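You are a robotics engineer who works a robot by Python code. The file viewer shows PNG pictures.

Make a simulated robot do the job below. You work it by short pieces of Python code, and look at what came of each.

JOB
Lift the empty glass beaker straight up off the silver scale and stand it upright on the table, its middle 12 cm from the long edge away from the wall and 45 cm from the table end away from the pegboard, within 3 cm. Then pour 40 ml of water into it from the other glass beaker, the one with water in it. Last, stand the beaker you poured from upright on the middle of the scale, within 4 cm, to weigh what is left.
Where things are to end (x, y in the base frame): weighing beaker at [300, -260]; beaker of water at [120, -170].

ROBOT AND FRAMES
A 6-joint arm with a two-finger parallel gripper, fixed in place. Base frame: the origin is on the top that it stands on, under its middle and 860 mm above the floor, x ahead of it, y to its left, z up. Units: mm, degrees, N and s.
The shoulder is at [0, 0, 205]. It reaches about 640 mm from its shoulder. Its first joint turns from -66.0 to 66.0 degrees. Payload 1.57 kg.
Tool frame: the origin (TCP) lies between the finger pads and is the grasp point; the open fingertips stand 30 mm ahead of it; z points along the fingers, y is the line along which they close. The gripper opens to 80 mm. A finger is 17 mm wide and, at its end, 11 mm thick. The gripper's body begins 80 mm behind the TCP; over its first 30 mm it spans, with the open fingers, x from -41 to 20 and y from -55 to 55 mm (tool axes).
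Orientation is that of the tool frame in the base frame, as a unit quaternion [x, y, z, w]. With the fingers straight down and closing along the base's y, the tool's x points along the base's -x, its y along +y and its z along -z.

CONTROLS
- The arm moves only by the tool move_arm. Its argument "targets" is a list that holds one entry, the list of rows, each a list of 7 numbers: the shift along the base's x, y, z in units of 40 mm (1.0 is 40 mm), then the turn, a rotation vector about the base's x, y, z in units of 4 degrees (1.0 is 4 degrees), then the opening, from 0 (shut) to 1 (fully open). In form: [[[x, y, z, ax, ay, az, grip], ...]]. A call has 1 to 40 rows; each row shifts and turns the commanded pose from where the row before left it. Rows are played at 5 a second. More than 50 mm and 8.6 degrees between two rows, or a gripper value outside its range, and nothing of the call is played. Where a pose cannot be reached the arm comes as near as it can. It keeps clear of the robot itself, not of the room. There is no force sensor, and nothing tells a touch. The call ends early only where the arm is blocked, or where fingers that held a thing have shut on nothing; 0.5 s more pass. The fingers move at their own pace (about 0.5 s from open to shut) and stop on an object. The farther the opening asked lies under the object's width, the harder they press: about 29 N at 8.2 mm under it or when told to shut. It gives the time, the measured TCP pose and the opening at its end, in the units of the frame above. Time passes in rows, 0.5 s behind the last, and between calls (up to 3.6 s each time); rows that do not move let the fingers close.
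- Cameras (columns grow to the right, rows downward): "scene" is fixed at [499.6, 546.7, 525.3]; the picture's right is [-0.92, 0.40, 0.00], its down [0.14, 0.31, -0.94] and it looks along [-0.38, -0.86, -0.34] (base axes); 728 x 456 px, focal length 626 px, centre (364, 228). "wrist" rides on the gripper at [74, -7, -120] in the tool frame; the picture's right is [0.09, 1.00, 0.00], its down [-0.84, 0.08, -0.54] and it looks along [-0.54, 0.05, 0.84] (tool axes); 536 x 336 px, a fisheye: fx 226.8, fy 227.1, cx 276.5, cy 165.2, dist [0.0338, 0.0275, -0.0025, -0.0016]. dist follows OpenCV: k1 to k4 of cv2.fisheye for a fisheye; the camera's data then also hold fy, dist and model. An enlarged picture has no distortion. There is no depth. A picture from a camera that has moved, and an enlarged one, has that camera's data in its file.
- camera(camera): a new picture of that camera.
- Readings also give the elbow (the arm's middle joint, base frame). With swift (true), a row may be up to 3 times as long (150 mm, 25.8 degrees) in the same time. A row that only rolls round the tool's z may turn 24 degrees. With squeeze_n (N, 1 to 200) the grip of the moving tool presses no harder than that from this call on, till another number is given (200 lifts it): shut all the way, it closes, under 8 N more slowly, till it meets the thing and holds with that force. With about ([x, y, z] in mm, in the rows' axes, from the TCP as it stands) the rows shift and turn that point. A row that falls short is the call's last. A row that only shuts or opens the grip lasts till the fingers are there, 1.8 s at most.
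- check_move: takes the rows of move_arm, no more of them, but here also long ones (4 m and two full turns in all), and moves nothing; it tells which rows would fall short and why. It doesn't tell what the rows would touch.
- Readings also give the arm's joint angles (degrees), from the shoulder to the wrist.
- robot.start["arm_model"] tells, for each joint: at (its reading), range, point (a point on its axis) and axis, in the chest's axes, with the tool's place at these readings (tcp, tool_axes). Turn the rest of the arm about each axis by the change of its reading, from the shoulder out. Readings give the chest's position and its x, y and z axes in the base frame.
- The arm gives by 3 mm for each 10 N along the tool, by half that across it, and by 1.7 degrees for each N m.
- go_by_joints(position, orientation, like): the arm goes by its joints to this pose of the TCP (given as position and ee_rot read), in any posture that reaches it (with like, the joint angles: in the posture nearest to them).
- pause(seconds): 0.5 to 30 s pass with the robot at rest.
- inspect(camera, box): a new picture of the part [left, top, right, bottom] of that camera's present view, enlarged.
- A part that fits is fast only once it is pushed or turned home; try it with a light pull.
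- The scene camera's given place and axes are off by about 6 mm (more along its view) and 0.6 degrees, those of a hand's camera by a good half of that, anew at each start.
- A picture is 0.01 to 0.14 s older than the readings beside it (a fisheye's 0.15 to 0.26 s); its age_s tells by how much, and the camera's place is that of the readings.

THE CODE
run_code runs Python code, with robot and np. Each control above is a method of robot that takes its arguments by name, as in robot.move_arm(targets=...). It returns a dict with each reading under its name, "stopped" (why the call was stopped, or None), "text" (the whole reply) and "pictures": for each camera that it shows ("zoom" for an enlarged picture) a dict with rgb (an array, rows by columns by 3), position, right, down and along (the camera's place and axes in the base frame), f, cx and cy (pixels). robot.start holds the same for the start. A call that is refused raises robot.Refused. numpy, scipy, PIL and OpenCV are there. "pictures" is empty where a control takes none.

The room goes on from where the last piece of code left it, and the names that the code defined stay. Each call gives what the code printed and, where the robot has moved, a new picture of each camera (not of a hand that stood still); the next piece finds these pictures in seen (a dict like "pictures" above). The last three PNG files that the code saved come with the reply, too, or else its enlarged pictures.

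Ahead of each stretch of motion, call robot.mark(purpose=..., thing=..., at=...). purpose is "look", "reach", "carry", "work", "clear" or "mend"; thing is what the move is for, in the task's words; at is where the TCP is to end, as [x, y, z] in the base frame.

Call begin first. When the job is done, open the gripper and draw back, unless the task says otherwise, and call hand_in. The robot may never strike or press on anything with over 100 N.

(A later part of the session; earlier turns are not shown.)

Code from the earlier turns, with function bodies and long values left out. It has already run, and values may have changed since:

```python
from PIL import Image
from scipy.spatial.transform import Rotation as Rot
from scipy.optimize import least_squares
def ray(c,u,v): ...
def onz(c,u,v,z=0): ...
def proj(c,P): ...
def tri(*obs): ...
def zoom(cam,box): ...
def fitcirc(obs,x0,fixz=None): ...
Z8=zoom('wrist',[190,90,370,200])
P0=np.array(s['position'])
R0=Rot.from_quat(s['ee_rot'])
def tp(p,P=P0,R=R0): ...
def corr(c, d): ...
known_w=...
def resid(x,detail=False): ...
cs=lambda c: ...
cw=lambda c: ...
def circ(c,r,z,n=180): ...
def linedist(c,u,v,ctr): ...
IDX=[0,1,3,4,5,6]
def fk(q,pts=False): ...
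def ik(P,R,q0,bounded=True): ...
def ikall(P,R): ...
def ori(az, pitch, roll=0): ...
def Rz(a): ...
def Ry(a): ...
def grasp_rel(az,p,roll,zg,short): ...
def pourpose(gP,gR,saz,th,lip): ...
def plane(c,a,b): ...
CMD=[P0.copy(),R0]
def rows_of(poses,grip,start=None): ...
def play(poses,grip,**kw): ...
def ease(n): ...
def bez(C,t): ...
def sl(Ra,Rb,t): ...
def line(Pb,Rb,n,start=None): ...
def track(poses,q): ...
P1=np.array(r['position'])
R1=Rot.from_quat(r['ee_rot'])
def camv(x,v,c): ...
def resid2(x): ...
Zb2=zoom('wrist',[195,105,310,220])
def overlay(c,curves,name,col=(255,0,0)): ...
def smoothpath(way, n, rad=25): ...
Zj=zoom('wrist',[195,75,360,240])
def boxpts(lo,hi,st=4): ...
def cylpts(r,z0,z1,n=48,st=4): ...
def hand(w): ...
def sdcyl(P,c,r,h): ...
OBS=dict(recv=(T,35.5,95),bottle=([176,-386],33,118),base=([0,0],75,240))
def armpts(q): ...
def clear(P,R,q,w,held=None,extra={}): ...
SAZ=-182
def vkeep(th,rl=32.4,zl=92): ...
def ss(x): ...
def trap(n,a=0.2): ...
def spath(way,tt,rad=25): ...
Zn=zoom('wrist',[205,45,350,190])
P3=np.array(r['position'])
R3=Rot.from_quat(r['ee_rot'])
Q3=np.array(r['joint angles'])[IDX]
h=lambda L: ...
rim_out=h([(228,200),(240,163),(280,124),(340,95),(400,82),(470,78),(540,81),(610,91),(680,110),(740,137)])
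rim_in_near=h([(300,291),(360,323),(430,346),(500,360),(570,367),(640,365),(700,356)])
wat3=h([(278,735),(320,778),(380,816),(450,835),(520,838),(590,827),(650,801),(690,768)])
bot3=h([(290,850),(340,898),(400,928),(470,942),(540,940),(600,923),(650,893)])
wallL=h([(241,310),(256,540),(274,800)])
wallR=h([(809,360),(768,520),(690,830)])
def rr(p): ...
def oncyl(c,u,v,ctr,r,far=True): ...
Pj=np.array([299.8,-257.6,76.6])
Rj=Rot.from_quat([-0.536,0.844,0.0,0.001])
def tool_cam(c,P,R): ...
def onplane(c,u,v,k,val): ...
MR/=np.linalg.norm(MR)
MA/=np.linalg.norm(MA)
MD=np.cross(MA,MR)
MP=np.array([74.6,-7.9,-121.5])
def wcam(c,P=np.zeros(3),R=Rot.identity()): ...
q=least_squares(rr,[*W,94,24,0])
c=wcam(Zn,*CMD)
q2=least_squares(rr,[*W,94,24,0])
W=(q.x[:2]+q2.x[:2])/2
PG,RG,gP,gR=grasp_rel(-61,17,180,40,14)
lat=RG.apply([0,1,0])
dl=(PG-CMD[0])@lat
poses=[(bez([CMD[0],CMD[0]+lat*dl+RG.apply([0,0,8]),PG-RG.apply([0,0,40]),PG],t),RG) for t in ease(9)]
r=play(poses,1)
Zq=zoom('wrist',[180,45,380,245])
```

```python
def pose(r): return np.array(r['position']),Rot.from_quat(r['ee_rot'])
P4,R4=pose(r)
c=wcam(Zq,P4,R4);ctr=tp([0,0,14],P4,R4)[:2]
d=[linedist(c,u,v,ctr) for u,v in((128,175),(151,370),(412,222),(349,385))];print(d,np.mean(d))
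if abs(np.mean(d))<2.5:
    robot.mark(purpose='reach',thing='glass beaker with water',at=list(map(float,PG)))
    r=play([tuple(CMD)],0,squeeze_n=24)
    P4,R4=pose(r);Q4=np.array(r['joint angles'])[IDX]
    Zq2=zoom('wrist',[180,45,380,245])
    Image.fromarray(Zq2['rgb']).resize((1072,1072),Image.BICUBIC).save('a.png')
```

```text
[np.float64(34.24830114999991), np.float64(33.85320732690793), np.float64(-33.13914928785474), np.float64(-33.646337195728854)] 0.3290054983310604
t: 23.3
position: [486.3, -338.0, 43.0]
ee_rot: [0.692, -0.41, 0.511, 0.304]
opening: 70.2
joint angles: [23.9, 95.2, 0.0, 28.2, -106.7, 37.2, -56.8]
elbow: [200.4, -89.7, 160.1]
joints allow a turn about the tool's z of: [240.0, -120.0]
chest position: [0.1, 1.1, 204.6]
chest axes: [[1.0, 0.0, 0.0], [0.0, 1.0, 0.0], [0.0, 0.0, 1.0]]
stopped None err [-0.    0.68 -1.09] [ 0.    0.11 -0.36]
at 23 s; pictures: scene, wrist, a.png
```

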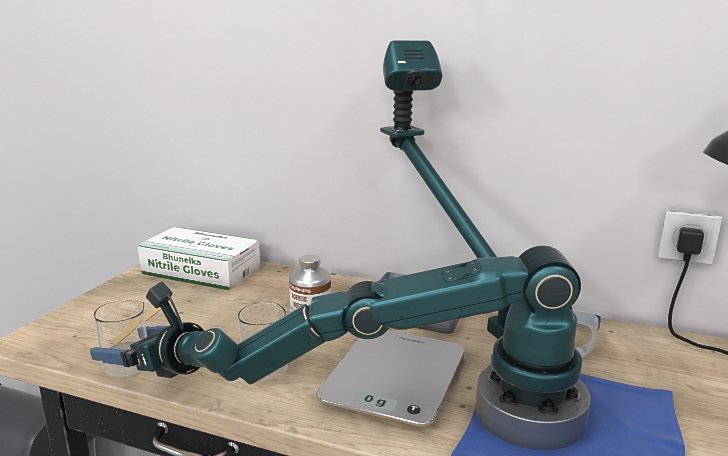

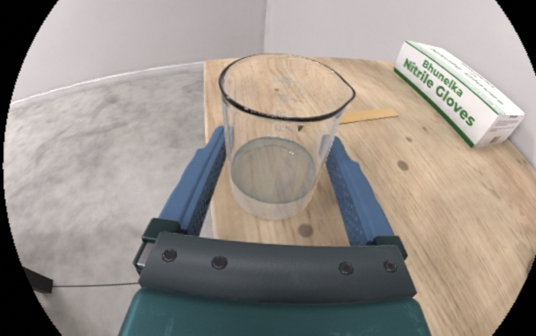

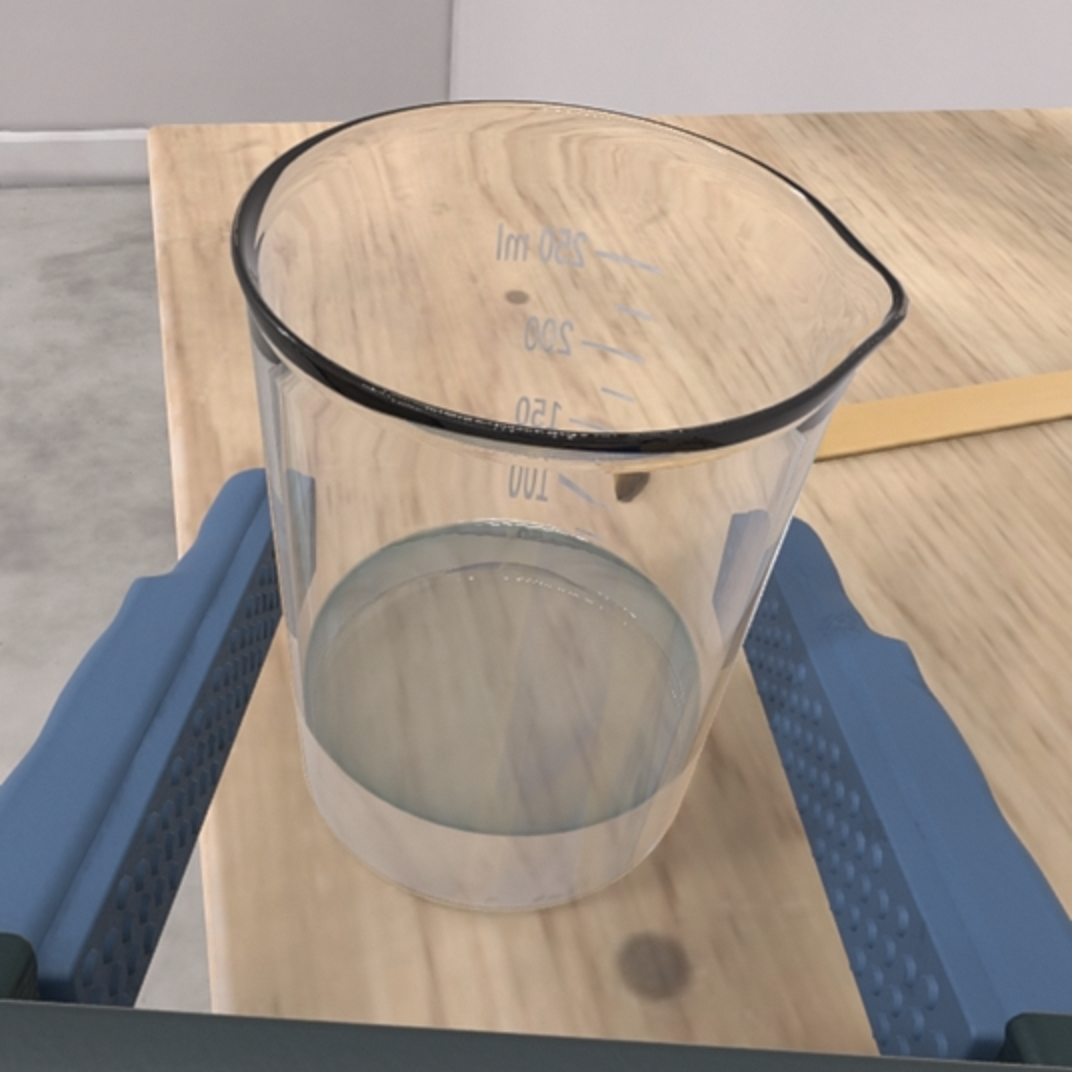

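```python
rim_out=h([(232,240),(250,185),(300,142),(360,116),(430,102),(500,99),(570,105),(650,121),(730,149)])
rim_in_near=h([(300,337),(360,377),(430,406),(500,424),(580,431),(660,430),(730,420)])
wat3=h([(308,725),(350,773),(410,811),(480,832),(540,835),(600,823),(650,800),(685,768)])
bot3=h([(330,830),(380,878),(440,905),(510,912),(580,898),(640,860)])
wallL=h([(256,380),(280,590),(303,770)]);wallR=h([(826,435),(795,518),(700,762)])
c=wcam(Zq2,P4,R4);q=least_squares(rr,[*W,94,24,0]);print(q.x,np.round(q.fun,1))
sp=onz(c,453.5,151,q.x[2]);v=sp[:2]-q.x[:2];print('spout',sp,np.linalg.norm(v),np.degrees(np.arctan2(v[1],v[0])))
for ml,uv in((250,(628,262)),(225,(634,312)),(200,(612,351)),(175,(618,394))): print(ml,oncyl(c,*h([uv])[0],q.x[:2],33.5))
SP=-160.0;B0=Rz(SP);O0=np.r_[q.x[:2],0]
gP=B0.inv().apply(P4-O0);gR=B0.inv()*R4;print(gP)
LIP=np.array([37.8,0,93.8]);T=np.array([299.8,-259.5]);OBS['recv']=(T,36,95)
BEAK=np.vstack([cylpts(35.3,0,94,72,2),[LIP]])
def from_beaker(o,saz,th):
    B=Rz(saz)*Ry(th);return o+B.apply(gP),B*gR
def lippose(th,back,hz,saz=None):
    saz=SAZ if saz is None else saz
    return pourpose(gP,gR,saz,th,np.r_[T,hz]-Rz(SAZ).apply([back,0,0]))
SAZ=-180
TH1=56
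Pe,Re=lippose(TH1,21,122)
n=26;tt=trap(n,.25)
poses=[]
for t in tt:
    p=bez([CMD[0],CMD[0]+[-4,3,75],[420,-280,135],Pe+[25,0,6],Pe],t)
    Rr=Rz(SP+(SAZ-SP)*ss((t-.1)/.6))*Ry(TH1*ss((t-.35)/.65))*gR
    corr0=sl(CMD[1]*R4.inv(),Rot.identity(),ss((t-.1)/.5))
    poses.append((p,corr0*Rr))
Q=track(poses,Q4);rw=np.array(rows_of(poses,0))
np.set_printoptions(precision=1)
for (p,R),q,w in zip(poses,Q,rw): print(p,q,round(np.linalg.norm(w[3:6])*4,1),{k:v for k,v in clear(p,R,q[:6],70,(gP,gR)).items() if k in('recv','z')})
print(robot.check_move(targets=[rows_of(poses+[lippose(67,16,114),lippose(80,15,110)],0)])['text'])
```

```text
[ 493.59 -349.74   93.01   22.08   -0.01] [-0.   0.  -0.3 -0.2  0.   0.2 -0.1 -0.1  0.   0.2  0.2  0.2 -0.1 -0.2 -0.3  0.1  0.1  0.1  0.1 -0.1 -0.2 -0.1  0.4 -0.1 -0.2 -0.2 -0.   0.   0.3
  0.4  0.1  0.1  0.1 -0.1 -0.1 -0.1]
spout [ 458.12 -362.24   93.01] 37.60127432172604 -160.58396832201242
250 [ 498.16 -382.93   74.14]
225 [ 495.88 -383.16   66.94]
200 [ 498.08 -382.94   59.51]
175 [ 495.84 -383.16   52.48]
[  2.83 -13.52  43.  ]
[ 486.2 -338.6   45.8] [  24.3   92.9   32.5 -109.8   37.4  -53.4    0. ] 0.0 {'recv': 'arm:42', 'z': 'fi28 bo28 ca133 be3 ar42'}
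[ 485.8 -338.3   50.6] [  24.4   90.4   36.5 -111.7   37.8  -51.1    0. ] 0.0 {'recv': 'arm:41', 'z': 'fi33 bo33 ca138 be8 ar48'}
[ 484.7 -337.4   58. ] [  24.6   87.    41.6 -113.8   38.4  -48.5    0. ] 0.0 {'recv': 'arm:40', 'z': 'fi41 bo40 ca145 be15 ar57'}
[ 482.7 -335.6   66.9] [  24.7   83.1   47.3 -116.    39.1  -45.8    0. ] 0.0 {'recv': 'arm:40', 'z': 'fi50 bo49 ca154 be24 ar67'}
[ 479.6 -332.7   76.5] [  24.6   79.1   53.  -117.7   40.   -43.3    0. ] 0.1 {'recv': 'body:41', 'z': 'fi59 bo59 ca164 be33 ar78'}
[ 475.3 -328.8   85.8] [  24.1   75.6   58.  -117.9   41.4  -42.1    0. ] 0.7 {'recv': 'body:38', 'z': 'fi68 bo68 ca173 be43 ar88'}
[ 470.3 -324.    94.2] [  23.1   72.7   61.9 -116.5   43.4  -41.8    0. ] 1.3 {'recv': 'body:37', 'z': 'fi77 bo76 ca181 be51 ar96'}
[ 464.7 -318.5  101.4] [  21.8   70.4   65.  -114.1   45.6  -42.1    0. ] 1.7 {'recv': 'body:39', 'z': 'fi84 bo84 ca188 be58 ar103'}
[ 458.8 -312.6  107.5] [  20.3   68.5   67.3 -111.1   48.1  -42.9    0. ] 2.1 {'recv': 'body:41', 'z': 'fi90 bo90 ca195 be64 ar109'}
[ 452.6 -306.3  112.7] [  18.6   67.1   68.9 -107.6   50.8  -43.8    0. ] 2.3 {'recv': 'body:42', 'z': 'fi95 bo95 ca200 be70 ar114'}
[ 446.4 -299.9  116.9] [  17.1   65.9   70.6 -105.    53.4  -42.8    0. ] 2.6 {'recv': 'body:42', 'z': 'fi99 bo99 ca203 be73 ar117'}
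[ 440.3 -293.4  120.3] [  15.8   64.6   72.8 -103.5   55.9  -39.4    0. ] 3.5 {'recv': 'body:42', 'z': 'fi100 bo101 ca205 be75 ar119'}
[ 434.2 -287.   123. ] [  14.6   63.4   75.5 -103.    58.2  -34.     0. ] 4.4 {'recv': 'body:42', 'z': 'fi100 bo101 ca206 be76 ar120'}
[ 428.4 -280.7  124.9] [  13.7   62.2   78.6 -103.4   60.4  -27.     0. ] 5.1 {'recv': 'fing:41', 'z': 'fi99 bo101 ca204 be76 ar120'}
[ 422.8 -274.6  126.3] [  12.9   61.2   82.  -104.6   62.5  -18.7    0. ] 5.7 {'recv': 'fing:37', 'z': 'fi97 bo99 ca201 be75 ar118'}
[ 417.4 -269.   127.1] [  12.3   60.2   85.7 -106.5   64.6   -9.6    0. ] 6.0 {'recv': 'fing:34', 'z': 'fi94 bo98 ca195 be75 ar116'}
[ 412.4 -263.8  127.4] [  11.9   59.4   89.6 -109.    66.7   -0.     0. ] 6.1 {'recv': 'fing:30', 'z': 'fi91 bo96 ca189 be74 ar112'}
[ 407.5 -259.1  127.4] [  11.8   58.7   93.3 -111.8   69.     9.4    0. ] 6.0 {'recv': 'fing:25', 'z': 'fi88 bo91 ca182 be73 ar108'}
[ 402.9 -255.   127. ] [  11.6   58.5   96.4 -114.1   71.4   18.1    0. ] 5.7 {'recv': 'fing:20', 'z': 'fi86 bo85 ca174 be73 ar103'}
[ 398.5 -251.7  126.3] [  11.5   58.6   98.8 -115.8   73.7   25.6    0. ] 5.1 {'recv': 'fing:17', 'z': 'fi83 bo80 ca166 be73 ar98'}
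[ 394.3 -249.1  125.5] [  11.4   58.9  100.8 -117.    75.9   31.7    0. ] 4.1 {'recv': 'fing:16', 'z': 'fi80 bo76 ca159 be73 ar94'}
[ 390.5 -247.4  124.6] [  11.3   59.1  102.3 -117.8   77.5   36.1    0. ] 2.9 {'recv': 'fing:14', 'z': 'fi78 bo73 ca154 be73 ar91'}
[ 387.2 -246.5  123.8] [  11.3   59.1  103.5 -118.2   78.6   38.9    0. ] 1.7 {'recv': 'fing:12', 'z': 'fi76 bo71 ca150 be73 ar89'}
[ 384.7 -246.1  123.1] [  11.4   59.   104.4 -118.5   79.2   40.4    0. ] 0.7 {'recv': 'fing:10', 'z': 'fi75 bo70 ca148 be72 ar88'}
[ 383.  -246.   122.7] [  11.5   58.9  105.  -118.7   79.5   41.     0. ] 0.2 {'recv': 'fing:9', 'z': 'fi75 bo69 ca148 be72 ar88'}
[ 382.5 -246.   122.6] [  11.5   58.9  105.2 -118.8   79.5   41.2    0. ] 0.0 {'recv': 'fing:8', 'z': 'fi75 bo69 ca148 be72 ar88'}
every row is in reach
at 23 s; pictures: scene, wrist
```

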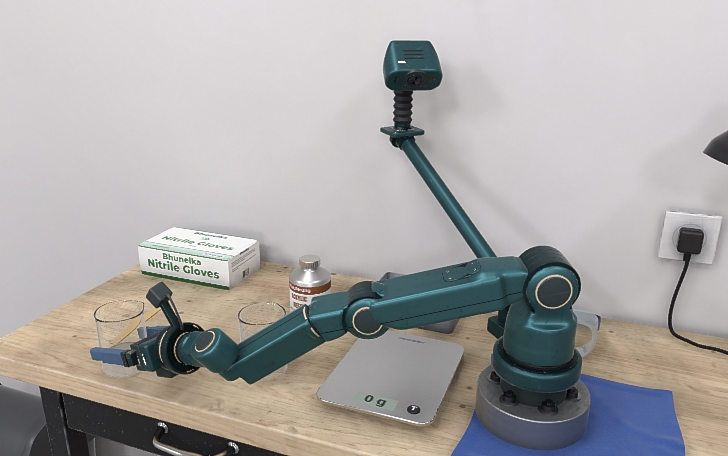

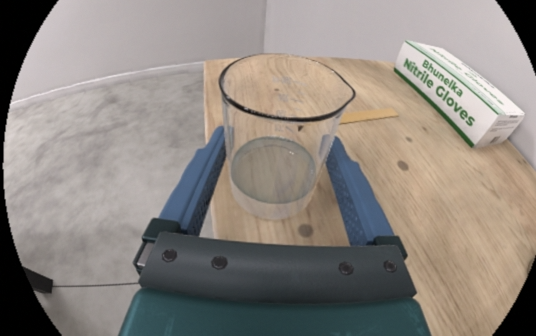

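```python
TH1=52
Pe,Re=lippose(TH1,26,123)
n=26;tt=trap(n,.25);poses=[]
for t in tt:
    p=bez([CMD[0],CMD[0]+[-4,3,75],[425,-282,130],Pe+[25,0,4],Pe],t)
    Rr=Rz(SP+(SAZ-SP)*ss((t-.1)/.6))*Ry(TH1*ss((t-.35)/.65))*gR
    poses.append((p,sl(CMD[1]*R4.inv(),Rot.identity(),ss((t-.1)/.5))*Rr))
robot.mark(purpose='carry',thing='glass beaker with water',at=list(map(float,Pe)))
r=play(poses,0)
def state(r):
    P,R=pose(r);B=R*gR.inv();o=P-B.apply(gP);up=B.apply([0,0,1])
    print('tilt %.2f'%np.degrees(np.arccos(up[2])),'dir %.1f'%np.degrees(np.arctan2(up[1],up[0])),'lip',o+B.apply(LIP));return P,R,B,o
P5,R5,B5,o5=state(r)
Zs=zoom('scene',[170,265,320,390]);Zt=zoom('wrist',[200,20,480,300])
overlay(wcam(Zt,P5,R5),[circ(T,34.5,93.5,40),circ(T,34,0,40),o5+B5.apply(circ([0,0],34.3,93,40)),[o5+B5.apply(LIP)]],'o1.png')
overlay(cs(Zs),[[o5+B5.apply(LIP)]],'o2.png')
```

```text
t: 29.1
position: [387.5, -245.1, 118.6]
ee_rot: [0.353, -0.639, 0.673, 0.118]
opening: 70.2
joint angles: [11.2, 59.4, 0.0, 103.4, -117.8, 77.9, 36.0]
elbow: [205.6, -38.4, 297.5]
joints allow a turn about the tool's z of: [130.0, -200.0]
chest position: [0.1, 1.1, 204.6]
chest axes: [[1.0, 0.0, 0.0], [0.0, 1.0, 0.0], [0.0, 0.0, 1.0]]
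stopped None err [ 0.1  0.9 -0.7] [-0.1  0.1  0.3]
tilt 51.93 dir -179.8 lip [ 326.  -259.   122.4]
at 29 s; pictures: scene, wrist, o1.png, o2.png
```

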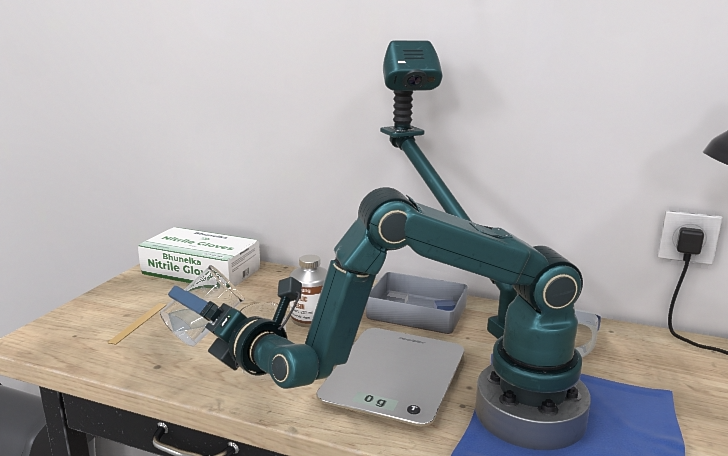

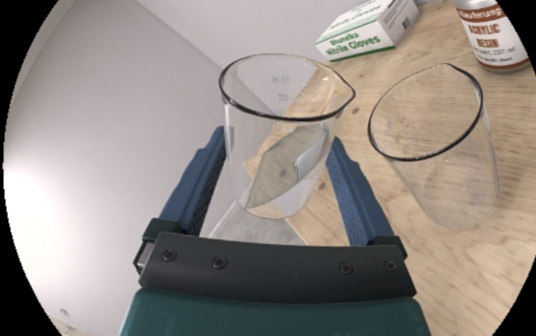

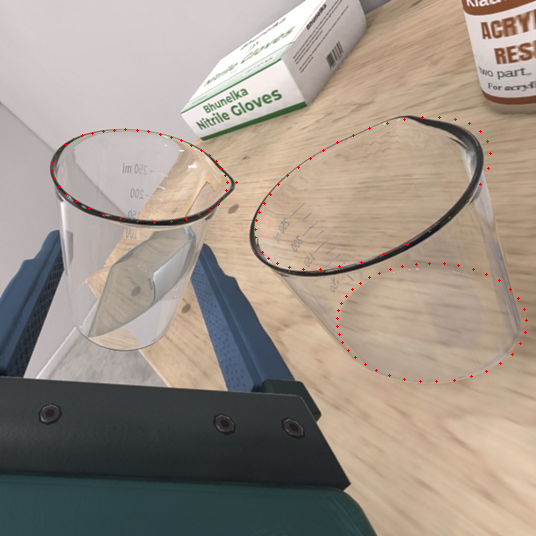

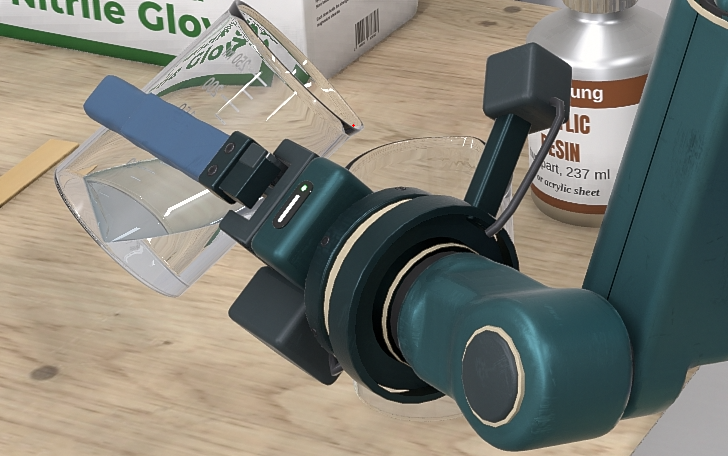

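```python
T=np.array([300.5,-259.0]);OBS['recv']=(T,36,95)
def lp(th): return lippose(th,np.interp(th,[52,62,67,76,85],[25.3,17.5,15.5,14,13]),np.interp(th,[52,62,67,76,85],[123,117,114,111,110]))
ths=list(52+(63-52)*np.array([.08,.25,.48,.7,.87,1]))+[64.1,65.1,66,66.8,67.6,68.3,69,69.6,70.2,70.7,71]+[71]*6
poses=[lp(t) for t in ths]
Q=track(poses,np.array(r['joint angles'])[IDX])
for i in (0,3,5,9,16): print(ths[i],Q[i],clear(*poses[i],Q[i,:6],70,(gP,gR)))
for t in (71,78): print(proj(wcam(seen['wrist'],*lp(t)),circ(T,33,12,9)))
robot.mark(purpose='work',thing='pour 40 ml of water into the empty beaker',at=list(map(float,poses[-1][0])))
r=play(poses,0)
P6,R6,B6,o6=state(r)
Zt=zoom('wrist',[210,40,390,220]);Zu=zoom('wrist',[350,170,490,310]);Zs=zoom('scene',[170,265,320,390])
```

```text
52.88 [  11.1   59.4  103.5 -117.8   78.1   36.9    0. ] {'recv': 'fing:10', 'bottle': 'beak:155', 'base': 'arm:42', 'z': 'fi73 bo68 ca149 be68 ar88'}
59.7 [  11.5   59.6  105.5 -119.3   81.1   45.5    0. ] {'recv': 'fing:9', 'bottle': 'beak:149', 'base': 'arm:42', 'z': 'fi74 bo67 ca142 be73 ar84'}
63.0 [  11.7   59.8  106.2 -119.9   82.6   49.5    0. ] {'recv': 'fing:8', 'bottle': 'beak:146', 'base': 'arm:42', 'z': 'fi74 bo66 ca139 be76 ar82'}
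66.8 [  11.8   60.1  106.7 -120.3   84.2   53.9    0. ] {'recv': 'fing:9', 'bottle': 'beak:144', 'base': 'arm:42', 'z': 'fi74 bo65 ca133 be79 ar80'}
71 [  11.9   60.4  107.  -120.6   85.8   58.4    0. ] {'recv': 'fing:10', 'bottle': 'beak:142', 'base': 'arm:42', 'z': 'fi74 bo65 ca128 be84 ar78'}
[[441.6 179.6]
 [461.1 199.1]
 [495.9 193.9]
 [521.3 160.9]
 [515.8 125.6]
 [488.9 113.3]
 [460.5 124.9]
 [442.6 150.6]
 [441.6 179.6]]
[[453.  171.6]
 [473.7 190.3]
 [508.7 182.2]
 [532.7 145. ]
 [524.2 108.3]
 [495.7  98.2]
 [468.1 113.3]
 [452.2 141.6]
 [453.  171.6]]
t: 33.7
position: [374.9, -245.1, 130.0]
ee_rot: [0.236, -0.652, 0.72, 0.012]
opening: 70.2
joint angles: [11.9, 60.4, 0.0, 107.0, -120.6, 85.8, 58.4]
elbow: [203.1, -43.3, 295.8]
joints allow a turn about the tool's z of: [110.0, -230.0]
chest position: [0.1, 1.1, 204.6]
chest axes: [[1.0, 0.0, 0.0], [0.0, 1.0, 0.0], [0.0, 0.0, 1.0]]
stopped None err [0.1 0.4 0.8] [0.1 0.1 0. ]
tilt 70.89 dir -179.9 lip [ 315.5 -258.6  113.6]
at 34 s; pictures: scene, wrist, 072_zoom.png, 073_zoom.png, 074_zoom.png
```

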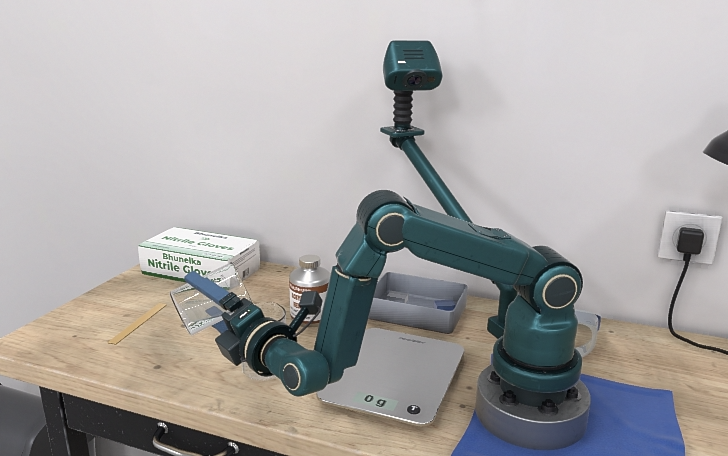

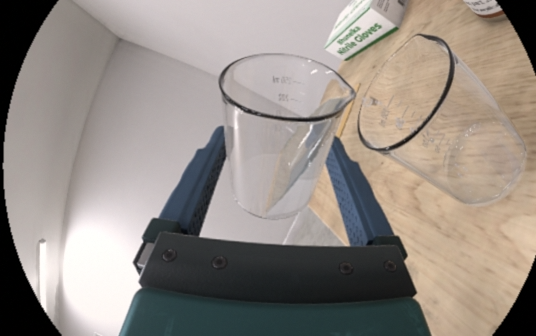

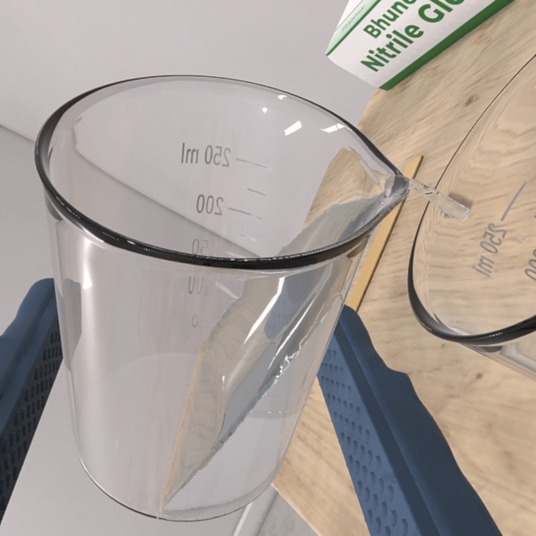

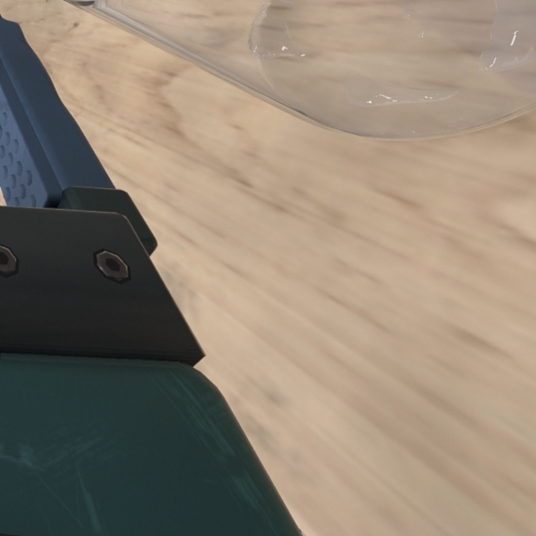

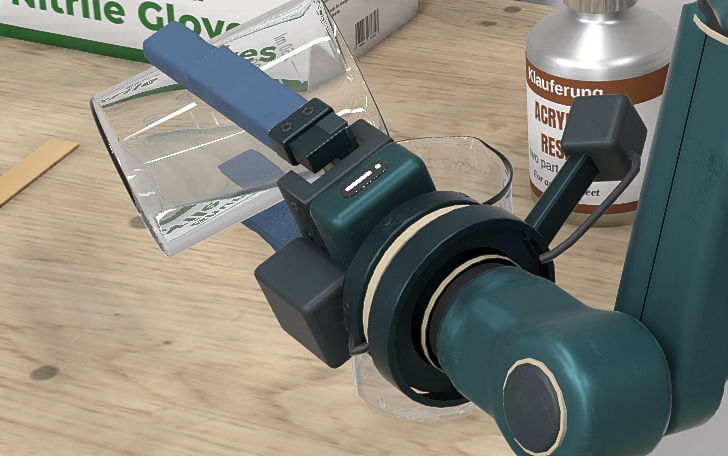

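```python
r=robot.pause(seconds=1.0);print(r['t'])
P6,R6,B6,o6=state(r)
RI=32.8;ZB=1.3
gx,gy=np.meshgrid(np.linspace(-RI,RI,300),np.linspace(-RI,RI,300));msk=gx**2+gy**2<=RI**2;dA=(2*RI/299)**2
from scipy.optimize import brentq
def vol_at(th,hw): return (np.clip(hw-(RI-gx)*np.tan(np.radians(th)),0,92.5)*msk).sum()*dA/1000
def waterline(th,V):
    hw=brentq(lambda x:vol_at(th,x)-V,1,300);tn=np.tan(np.radians(th))
    a=np.linspace(-np.pi,np.pi,120);x=RI*np.cos(a);y=RI*np.sin(a);z=hw-(RI-x)*tn;m=z>=0
    pts=np.c_[x,y,z+ZB][m];x0=RI-hw/tn
    if abs(x0)<RI:
        yy=np.sqrt(RI**2-x0**2);pts=np.vstack([pts,np.c_[np.full(12,x0),np.linspace(-yy,yy,12),np.full(12,ZB)]])
    return pts
Zt=zoom('wrist',[210,40,390,220]);Zu=zoom('wrist',[435,115,525,210]);Zs=zoom('scene',[230,345,300,385])
overlay(wcam(Zt,P6,R6),[o6+B6.apply(waterline(70.9,65))],'o1.png')
overlay(wcam(Zu,P6,R6),[circ(T,32.8,1.3,30)],'o2.png')
Image.fromarray(Zs['rgb']).save('o3.png')
```

```text
38.4
tilt 70.89 dir -179.9 lip [ 315.5 -258.6  113.6]
at 39 s; pictures: scene, wrist, o1.png, o2.png, o3.png
```

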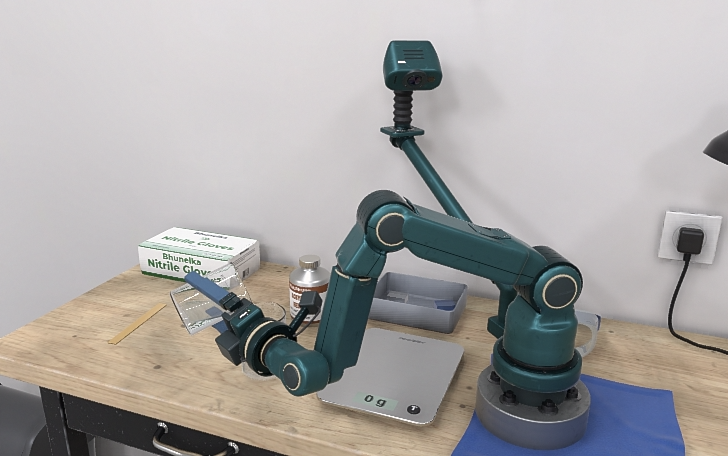

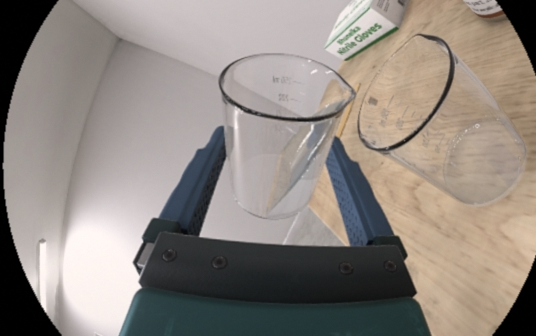

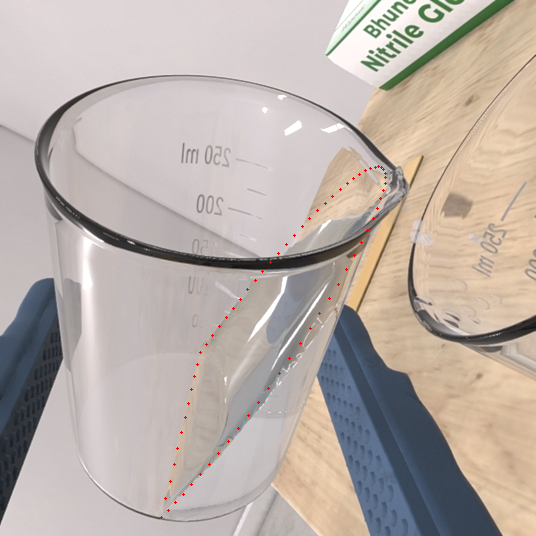

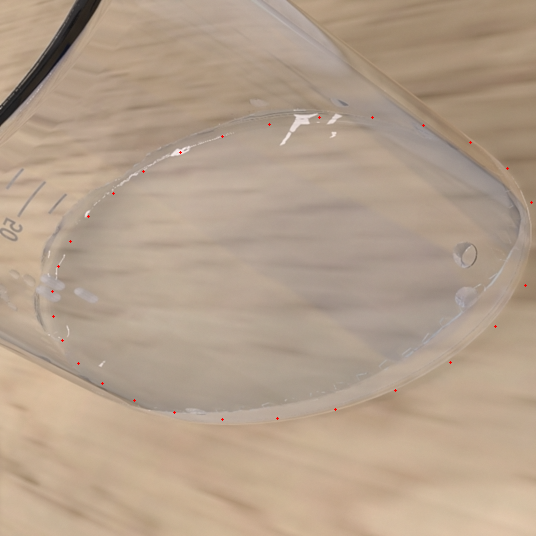

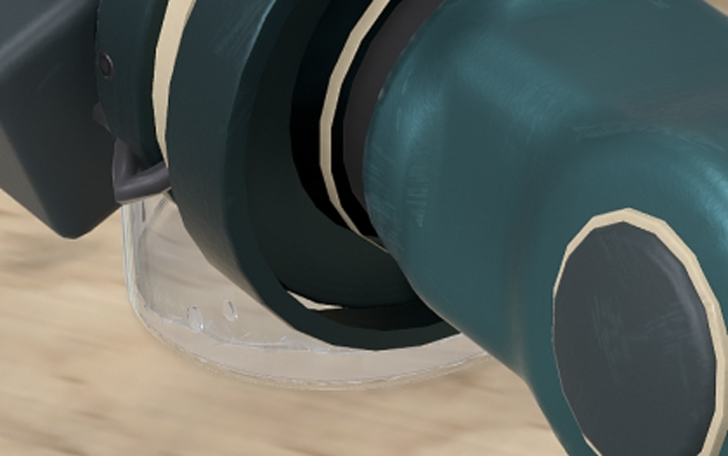

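```python
Zv=zoom('wrist',[325,75,405,155]);Zw=zoom('wrist',[380,110,480,210]);Zx=zoom('scene',[205,290,285,380])
```

```text
at 42 s; pictures: 081_zoom.png, 082_zoom.png, 083_zoom.png
```

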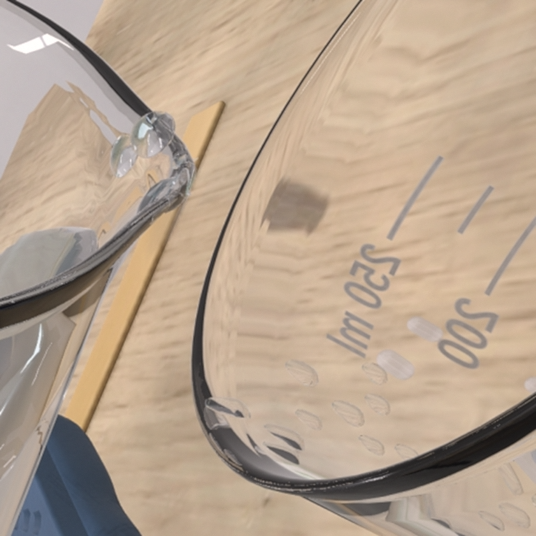

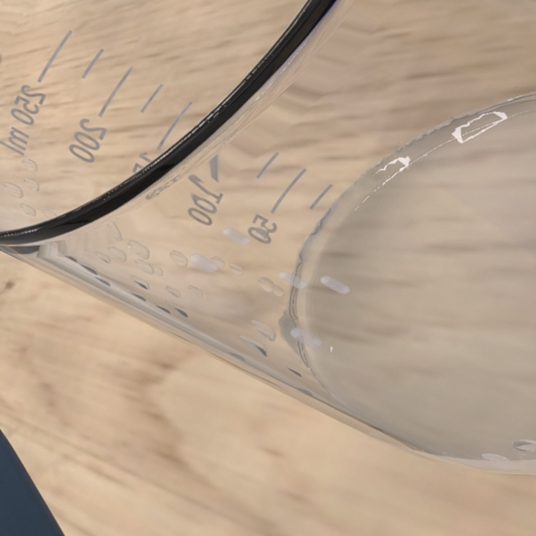

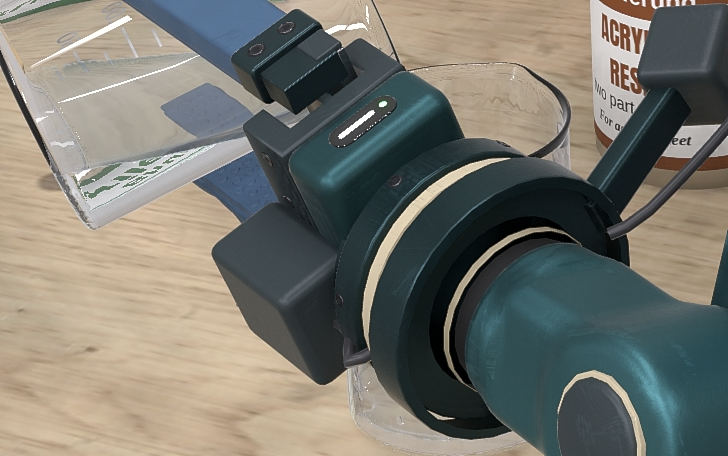

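```python
Zw0=zoom('wrist',[380,110,480,210])
# weir model of the flow, fitted to the first part of the pour
TG=np.arange(60,84.1,.5);HG=np.arange(-14,14.1,.5)
VT=np.array([[ (np.clip(92.5+hh/np.cos(np.radians(t))-(RI-gx[::3,::3])*np.tan(np.radians(t)),0,92.5)*msk[::3,::3]).sum()*dA*9/1000 for hh in HG] for t in TG])
def head(th,V):
    i=min(int((th-60)/.5),len(TG)-2);f=(th-TG[i])/.5;return np.interp(V,VT[i]*(1-f)+VT[i+1]*f,HG)
def sim(ths,V,k,d,ex=2):
    for a,b in zip(ths,ths[1:]):
        for j in range(5): V-=k*max(0,head(a+(b-a)*(j+.5)/5-.1,V)+d)**ex*.04
    return V
first=[63,64.1,65.1,66,66.8,67.6,68.3,69,69.6,70.2,70.7,71]
models=[]
for k in (.15,.26,.54):
    d=brentq(lambda d:sim(first+[71]*49,70,k,d)-60.5,-3,6);models.append((k,d,sim(first+[71]*67,70,k,d)))
up=[71,71.8,73.5,75.6,77.6,79,79.5];down=[78.5,75.5,72,69,68]
res={n:[70-sim(up+[79.5]*n+down,V,k,d) for k,d,V in models] for n in range(2,24)}
nh=min(res,key=lambda n:abs(np.mean(res[n][1:])-39.5));print(models,nh,res[nh])
ths=up[1:]+[79.5]*nh+down
backs=[12,9.5,8,7.5,7,7]+[7]*nh+[7,7.5,9,10.5,11];hs=[113.5,113.5,113,112,111.5,111]+[111]*nh+[111.5,113,115,116.5,117]
poses=[lippose(*a) for a in zip(ths,backs,hs)]
Q=track(poses,np.array(r['joint angles'])[IDX])
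cl=[clear(*p,q[:6],70,(gP,gR))['recv'] for p,q in zip(poses,Q)];print(cl)
if min(float(x.split(':')[1]) for x in cl)>=3:
    robot.mark(purpose='work',thing='pour 40 ml of water into the empty beaker',at=list(map(float,poses[-1][0])))
    r=play(poses,0);P7,R7,B7,o7=state(r)
    Zw=zoom('wrist',[380,110,480,210]);Zt=zoom('wrist',[210,40,390,220]);Zx=zoom('scene',[205,310,295,390])
```

```text
[(0.15, 2.4397575351703042, np.float64(59.1934809969061)), (0.26, 1.8992751724091035, np.float64(59.47858439723994)), (0.54, 1.4077878215453679, np.float64(59.824158719364945))] 14 [np.float64(34.21982829595149), np.float64(37.65552103939835), np.float64(41.26622055302398)]
['fing:8', 'fing:6', 'fing:6', 'fing:6', 'fing:6', 'fing:6', 'fing:6', 'fing:6', 'fing:6', 'fing:6', 'fing:6', 'fing:6', 'fing:6', 'fing:6', 'fing:6', 'fing:6', 'fing:6', 'fing:6', 'fing:6', 'fing:6', 'fing:6', 'fing:5', 'fing:5', 'fing:5', 'fing:5']
t: 48.5
position: [372.1, -245.9, 131.0]
ee_rot: [0.252, -0.653, 0.714, 0.027]
opening: 69.9
joint angles: [12.1, 58.8, 0.0, 109.0, -120.8, 84.9, 56.2]
elbow: [203.9, -42.0, 304.3]
joints allow a turn about the tool's z of: [110.0, -220.0]
chest position: [0.1, 1.1, 204.6]
chest axes: [[1.0, 0.0, 0.0], [0.0, 1.0, 0.0], [0.0, 0.0, 1.0]]
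stopped None err [ 0.4 -0.4  0.6] [ 0.2 -0.3 -0.1]
tilt 68.29 dir -180.0 lip [ 312.  -259.3  117.3]
at 49 s; pictures: scene, wrist, 086_zoom.png, 087_zoom.png, 088_zoom.png
```

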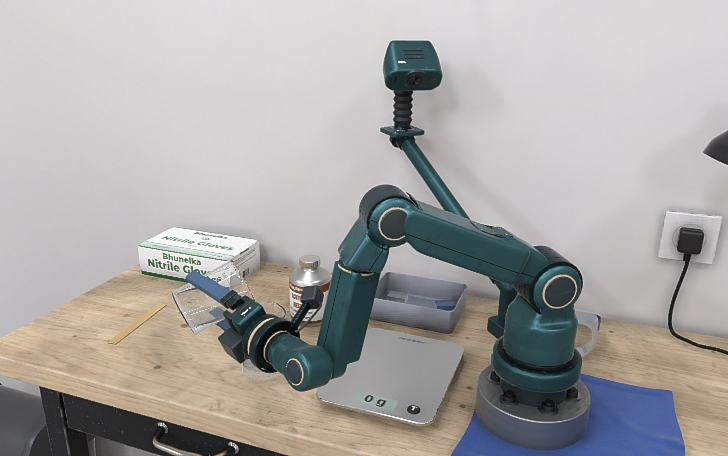

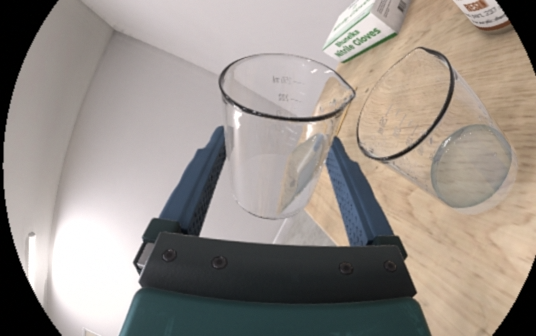

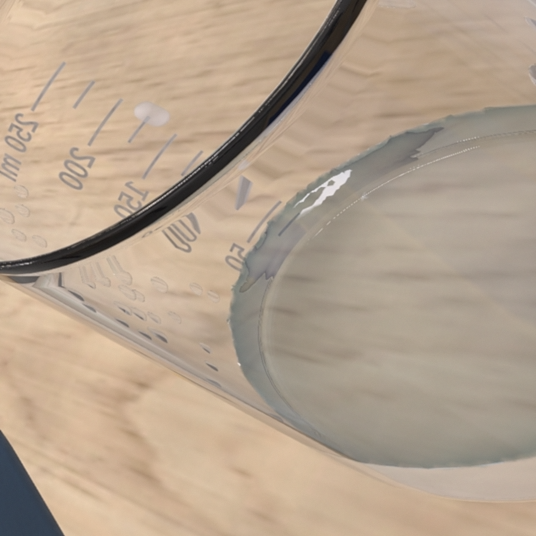

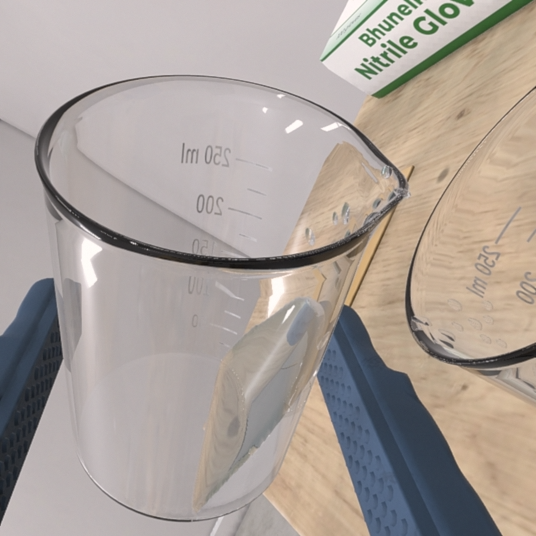

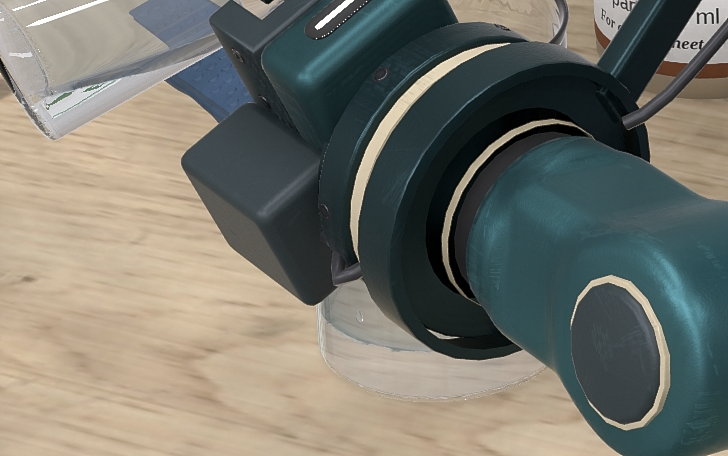

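```python
Zy=zoom('wrist',[418,135,458,175]);Zz=zoom('wrist',[425,118,522,218]);Zt=zoom('wrist',[240,100,360,220])
Image.fromarray(Zy['rgb']).resize((1072,1072),Image.BICUBIC).save('a.png')
Image.fromarray(Zz['rgb']).resize((1072,1072),Image.BICUBIC).save('b.png')
overlay(wcam(Zt,P7,R7),[o7+B7.apply(waterline(68.3,29))],'o1.png')
```

```text
at 49 s; pictures: a.png, b.png, o1.png
```

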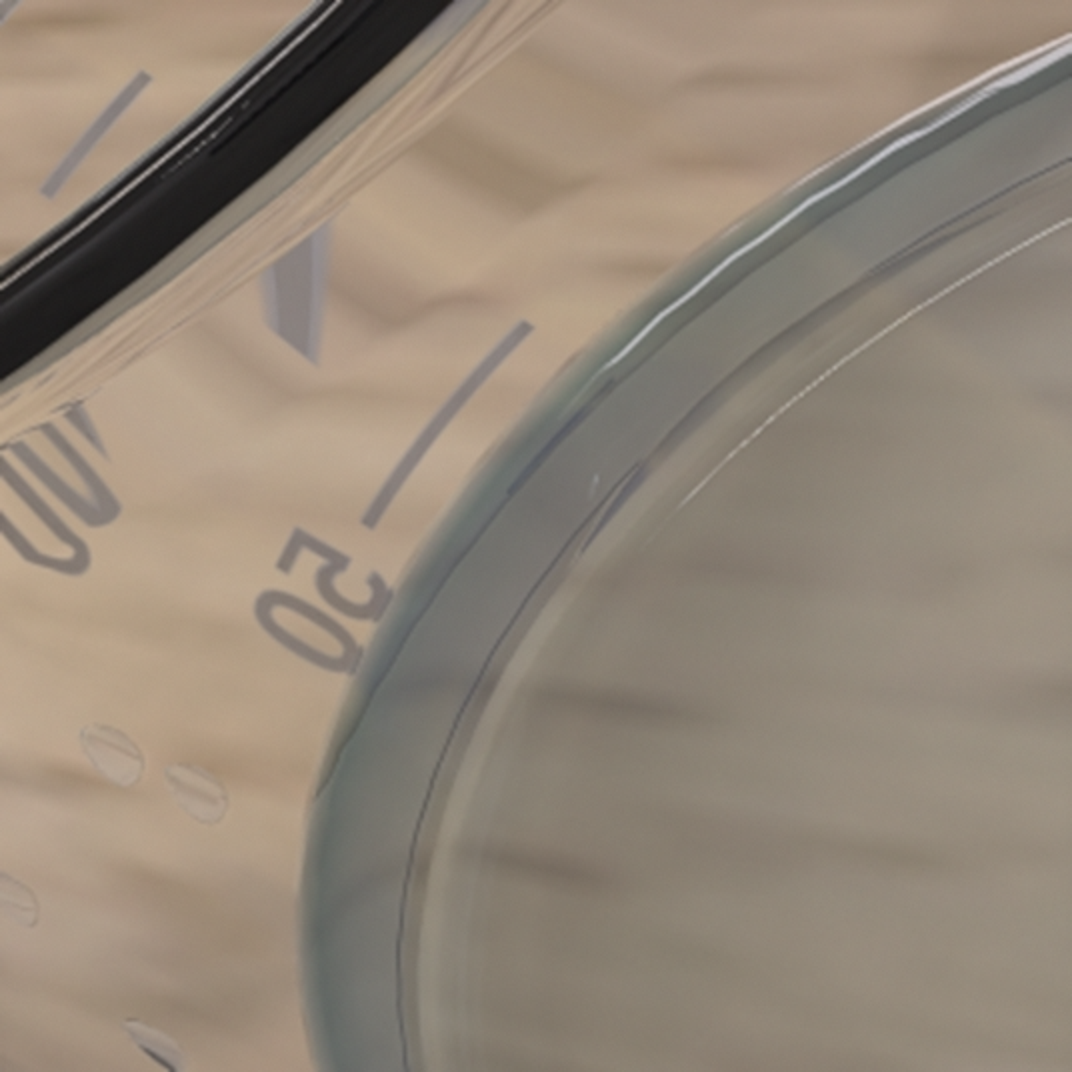

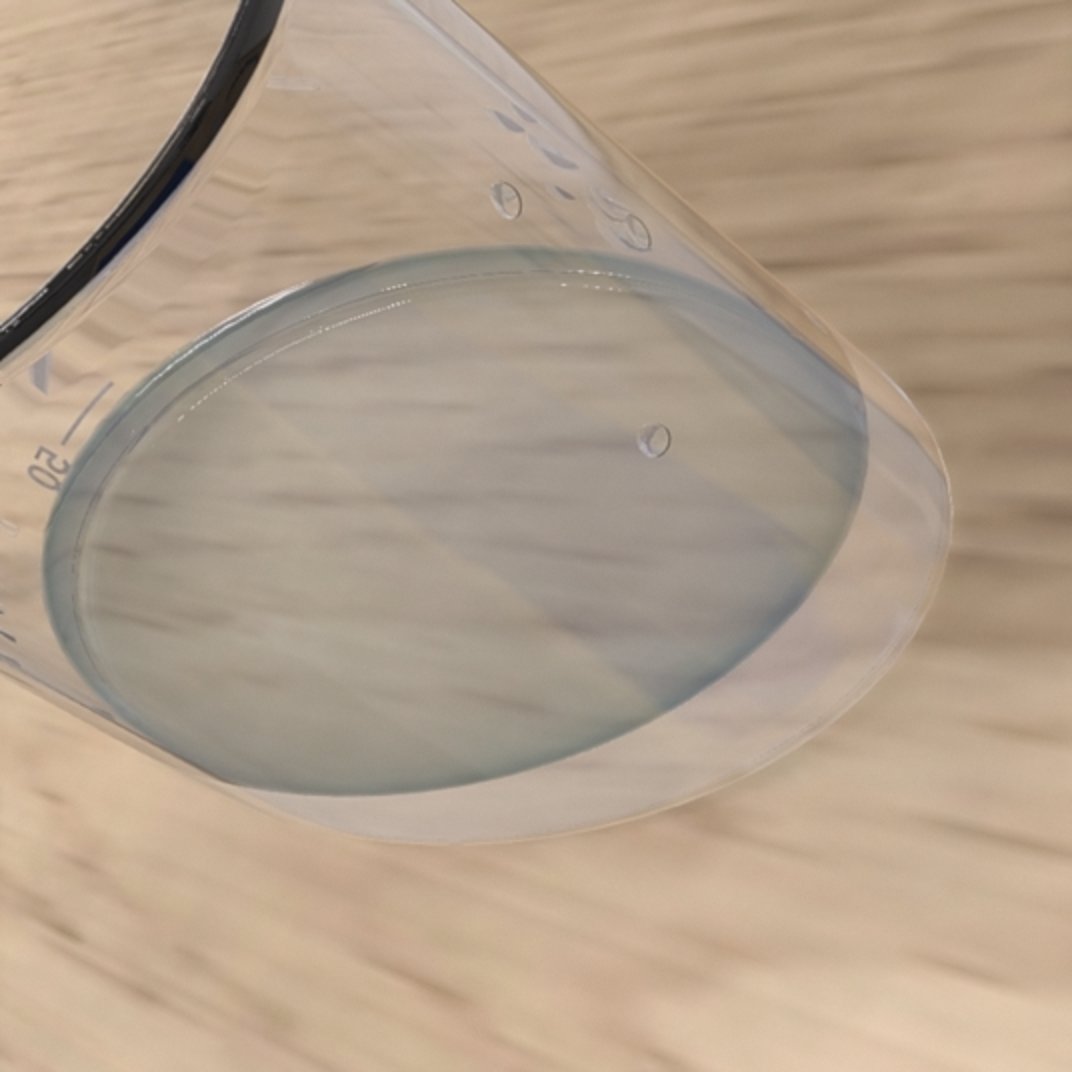

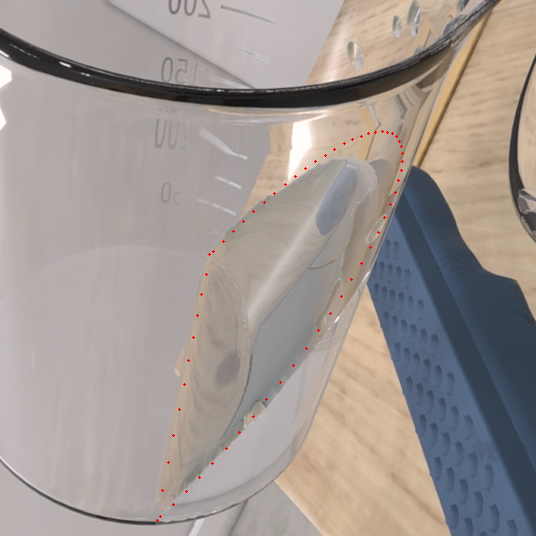

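```python
np.set_printoptions(precision=2)
c=wcam(Zz,P7,R7)
wat=h([(42,570),(62,480),(110,412),(200,340),(300,287),(400,256),(500,245),(600,250),(700,275),(850,370),(868,440),(850,530),(800,610),(730,673),(650,722),(550,764),(450,789),(350,797),(270,791)])
bot=h([(350,835),(450,845),(550,837),(650,815),(750,775),(850,707),(915,625),(950,540)])
f=lambda p:[np.linalg.norm(onz(c,u,v,p[2])[:2]-p[:2])-32.8 for u,v in wat]+[np.linalg.norm(onz(c,u,v,p[3])[:2]-p[:2])-33.5 for u,v in bot]
q=least_squares(f,[*T,13,0]);print(q.x,q.fun.std(),'ml',(q.x[2]-q.x[3]-1.2)/.2953)
c=wcam(Zy,P7,R7)
z50=oncyl(c,*h([(440,422)])[0],q.x[:2],33.3)[2];zw=oncyl(c,*h([(489,455)])[0],q.x[:2],32.8)[2];print(z50,zw,'ml',50-(z50-zw)/.2953)
# way to the scale
SC=np.array([119.,-166.]);ZS=18.6
Q7=np.array(r['joint angles'])[IDX]
for saz in(-205,-215,-225,-235,-245):
    P,R=from_beaker(np.r_[SC,ZS],saz,0);qq,e=ik(P,R,[0,45,120,-45,70,-10]);print(saz,P,qq,round(e,1),clear(P,R,qq,80,(gP,gR)))
    P=P-R.apply([0,0,70])+[0,0,25];qq,e=ik(P,R,qq);print('   out',qq,round(e,1),clear(P,R,qq,80))
```

```text
[ 303.23 -259.01   14.32    2.15] 0.27926360853101745 ml 37.14743197541557
17.19720830753934 14.599371444231167 ml 41.202719731431856
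-205 [ 122.15 -152.55   61.6 ] [-19.76  52.23 147.   -60.29  62.5   17.23] 1.1 {'recv': 'fing:115', 'bottle': 'fing:156', 'base': 'body:29', 'z': 'fi44 bo44 ca149 be19 ar100'}
   out [-36.77  41.1  136.05 -36.36  75.23  -1.87] 0.0 {'recv': 'fing:137', 'bottle': 'fing:220', 'base': 'fing:29', 'z': 'fi90 bo89 ca194 ar134'}
-215 [ 124.44 -153.3    61.6 ] [-14.49  52.59 137.22 -51.9   66.69   7.96] 0.0 {'recv': 'fing:114', 'bottle': 'fing:150', 'base': 'arm:43', 'z': 'fi44 bo44 ca149 be19 ar95'}
   out [-27.45  44.5  124.28 -34.72  82.1   -6.76] 0.0 {'recv': 'fing:126', 'bottle': 'fing:209', 'base': 'arm:47', 'z': 'fi90 bo89 ca194 ar130'}
-225 [ 126.56 -154.43   61.6 ] [ -8.99  54.26 126.73 -44.83  72.24   0.62] 0.0 {'recv': 'fing:110', 'bottle': 'fing:144', 'base': 'arm:42', 'z': 'fi44 bo44 ca149 be19 ar90'}
   out [-19.19  48.69 111.94 -32.72  89.14 -10.91] 0.0 {'recv': 'fing:115', 'bottle': 'fing:197', 'base': 'arm:45', 'z': 'fi90 bo89 ca194 ar128'}
-235 [ 128.45 -155.92   61.6 ] [ -3.44  56.7  116.11 -39.    78.49  -4.83] 0.0 {'recv': 'fing:101', 'bottle': 'fing:141', 'base': 'arm:42', 'z': 'fi44 bo44 ca149 be19 ar86'}
   out [-11.61  53.55  98.96 -30.65  96.56 -14.36] 0.0 {'recv': 'fing:103', 'bottle': 'fing:184', 'base': 'arm:43', 'z': 'fi90 bo89 ca194 ar125'}
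-245 [ 130.06 -157.72   61.6 ] [  2.1   59.69 105.43 -34.05  85.18  -8.76] 0.0 {'recv': 'body:87', 'bottle': 'fing:140', 'base': 'arm:42', 'z': 'fi44 bo44 ca149 be19 ar84'}
   out [ -4.51  59.08  85.1  -28.71 104.54 -17.2 ] 0.0 {'recv': 'fing:87', 'bottle': 'fing:172', 'base': 'arm:42', 'z': 'fi90 bo89 ca194 ar123'}
at 49 s; pictures: none, as the robot has not moved
```

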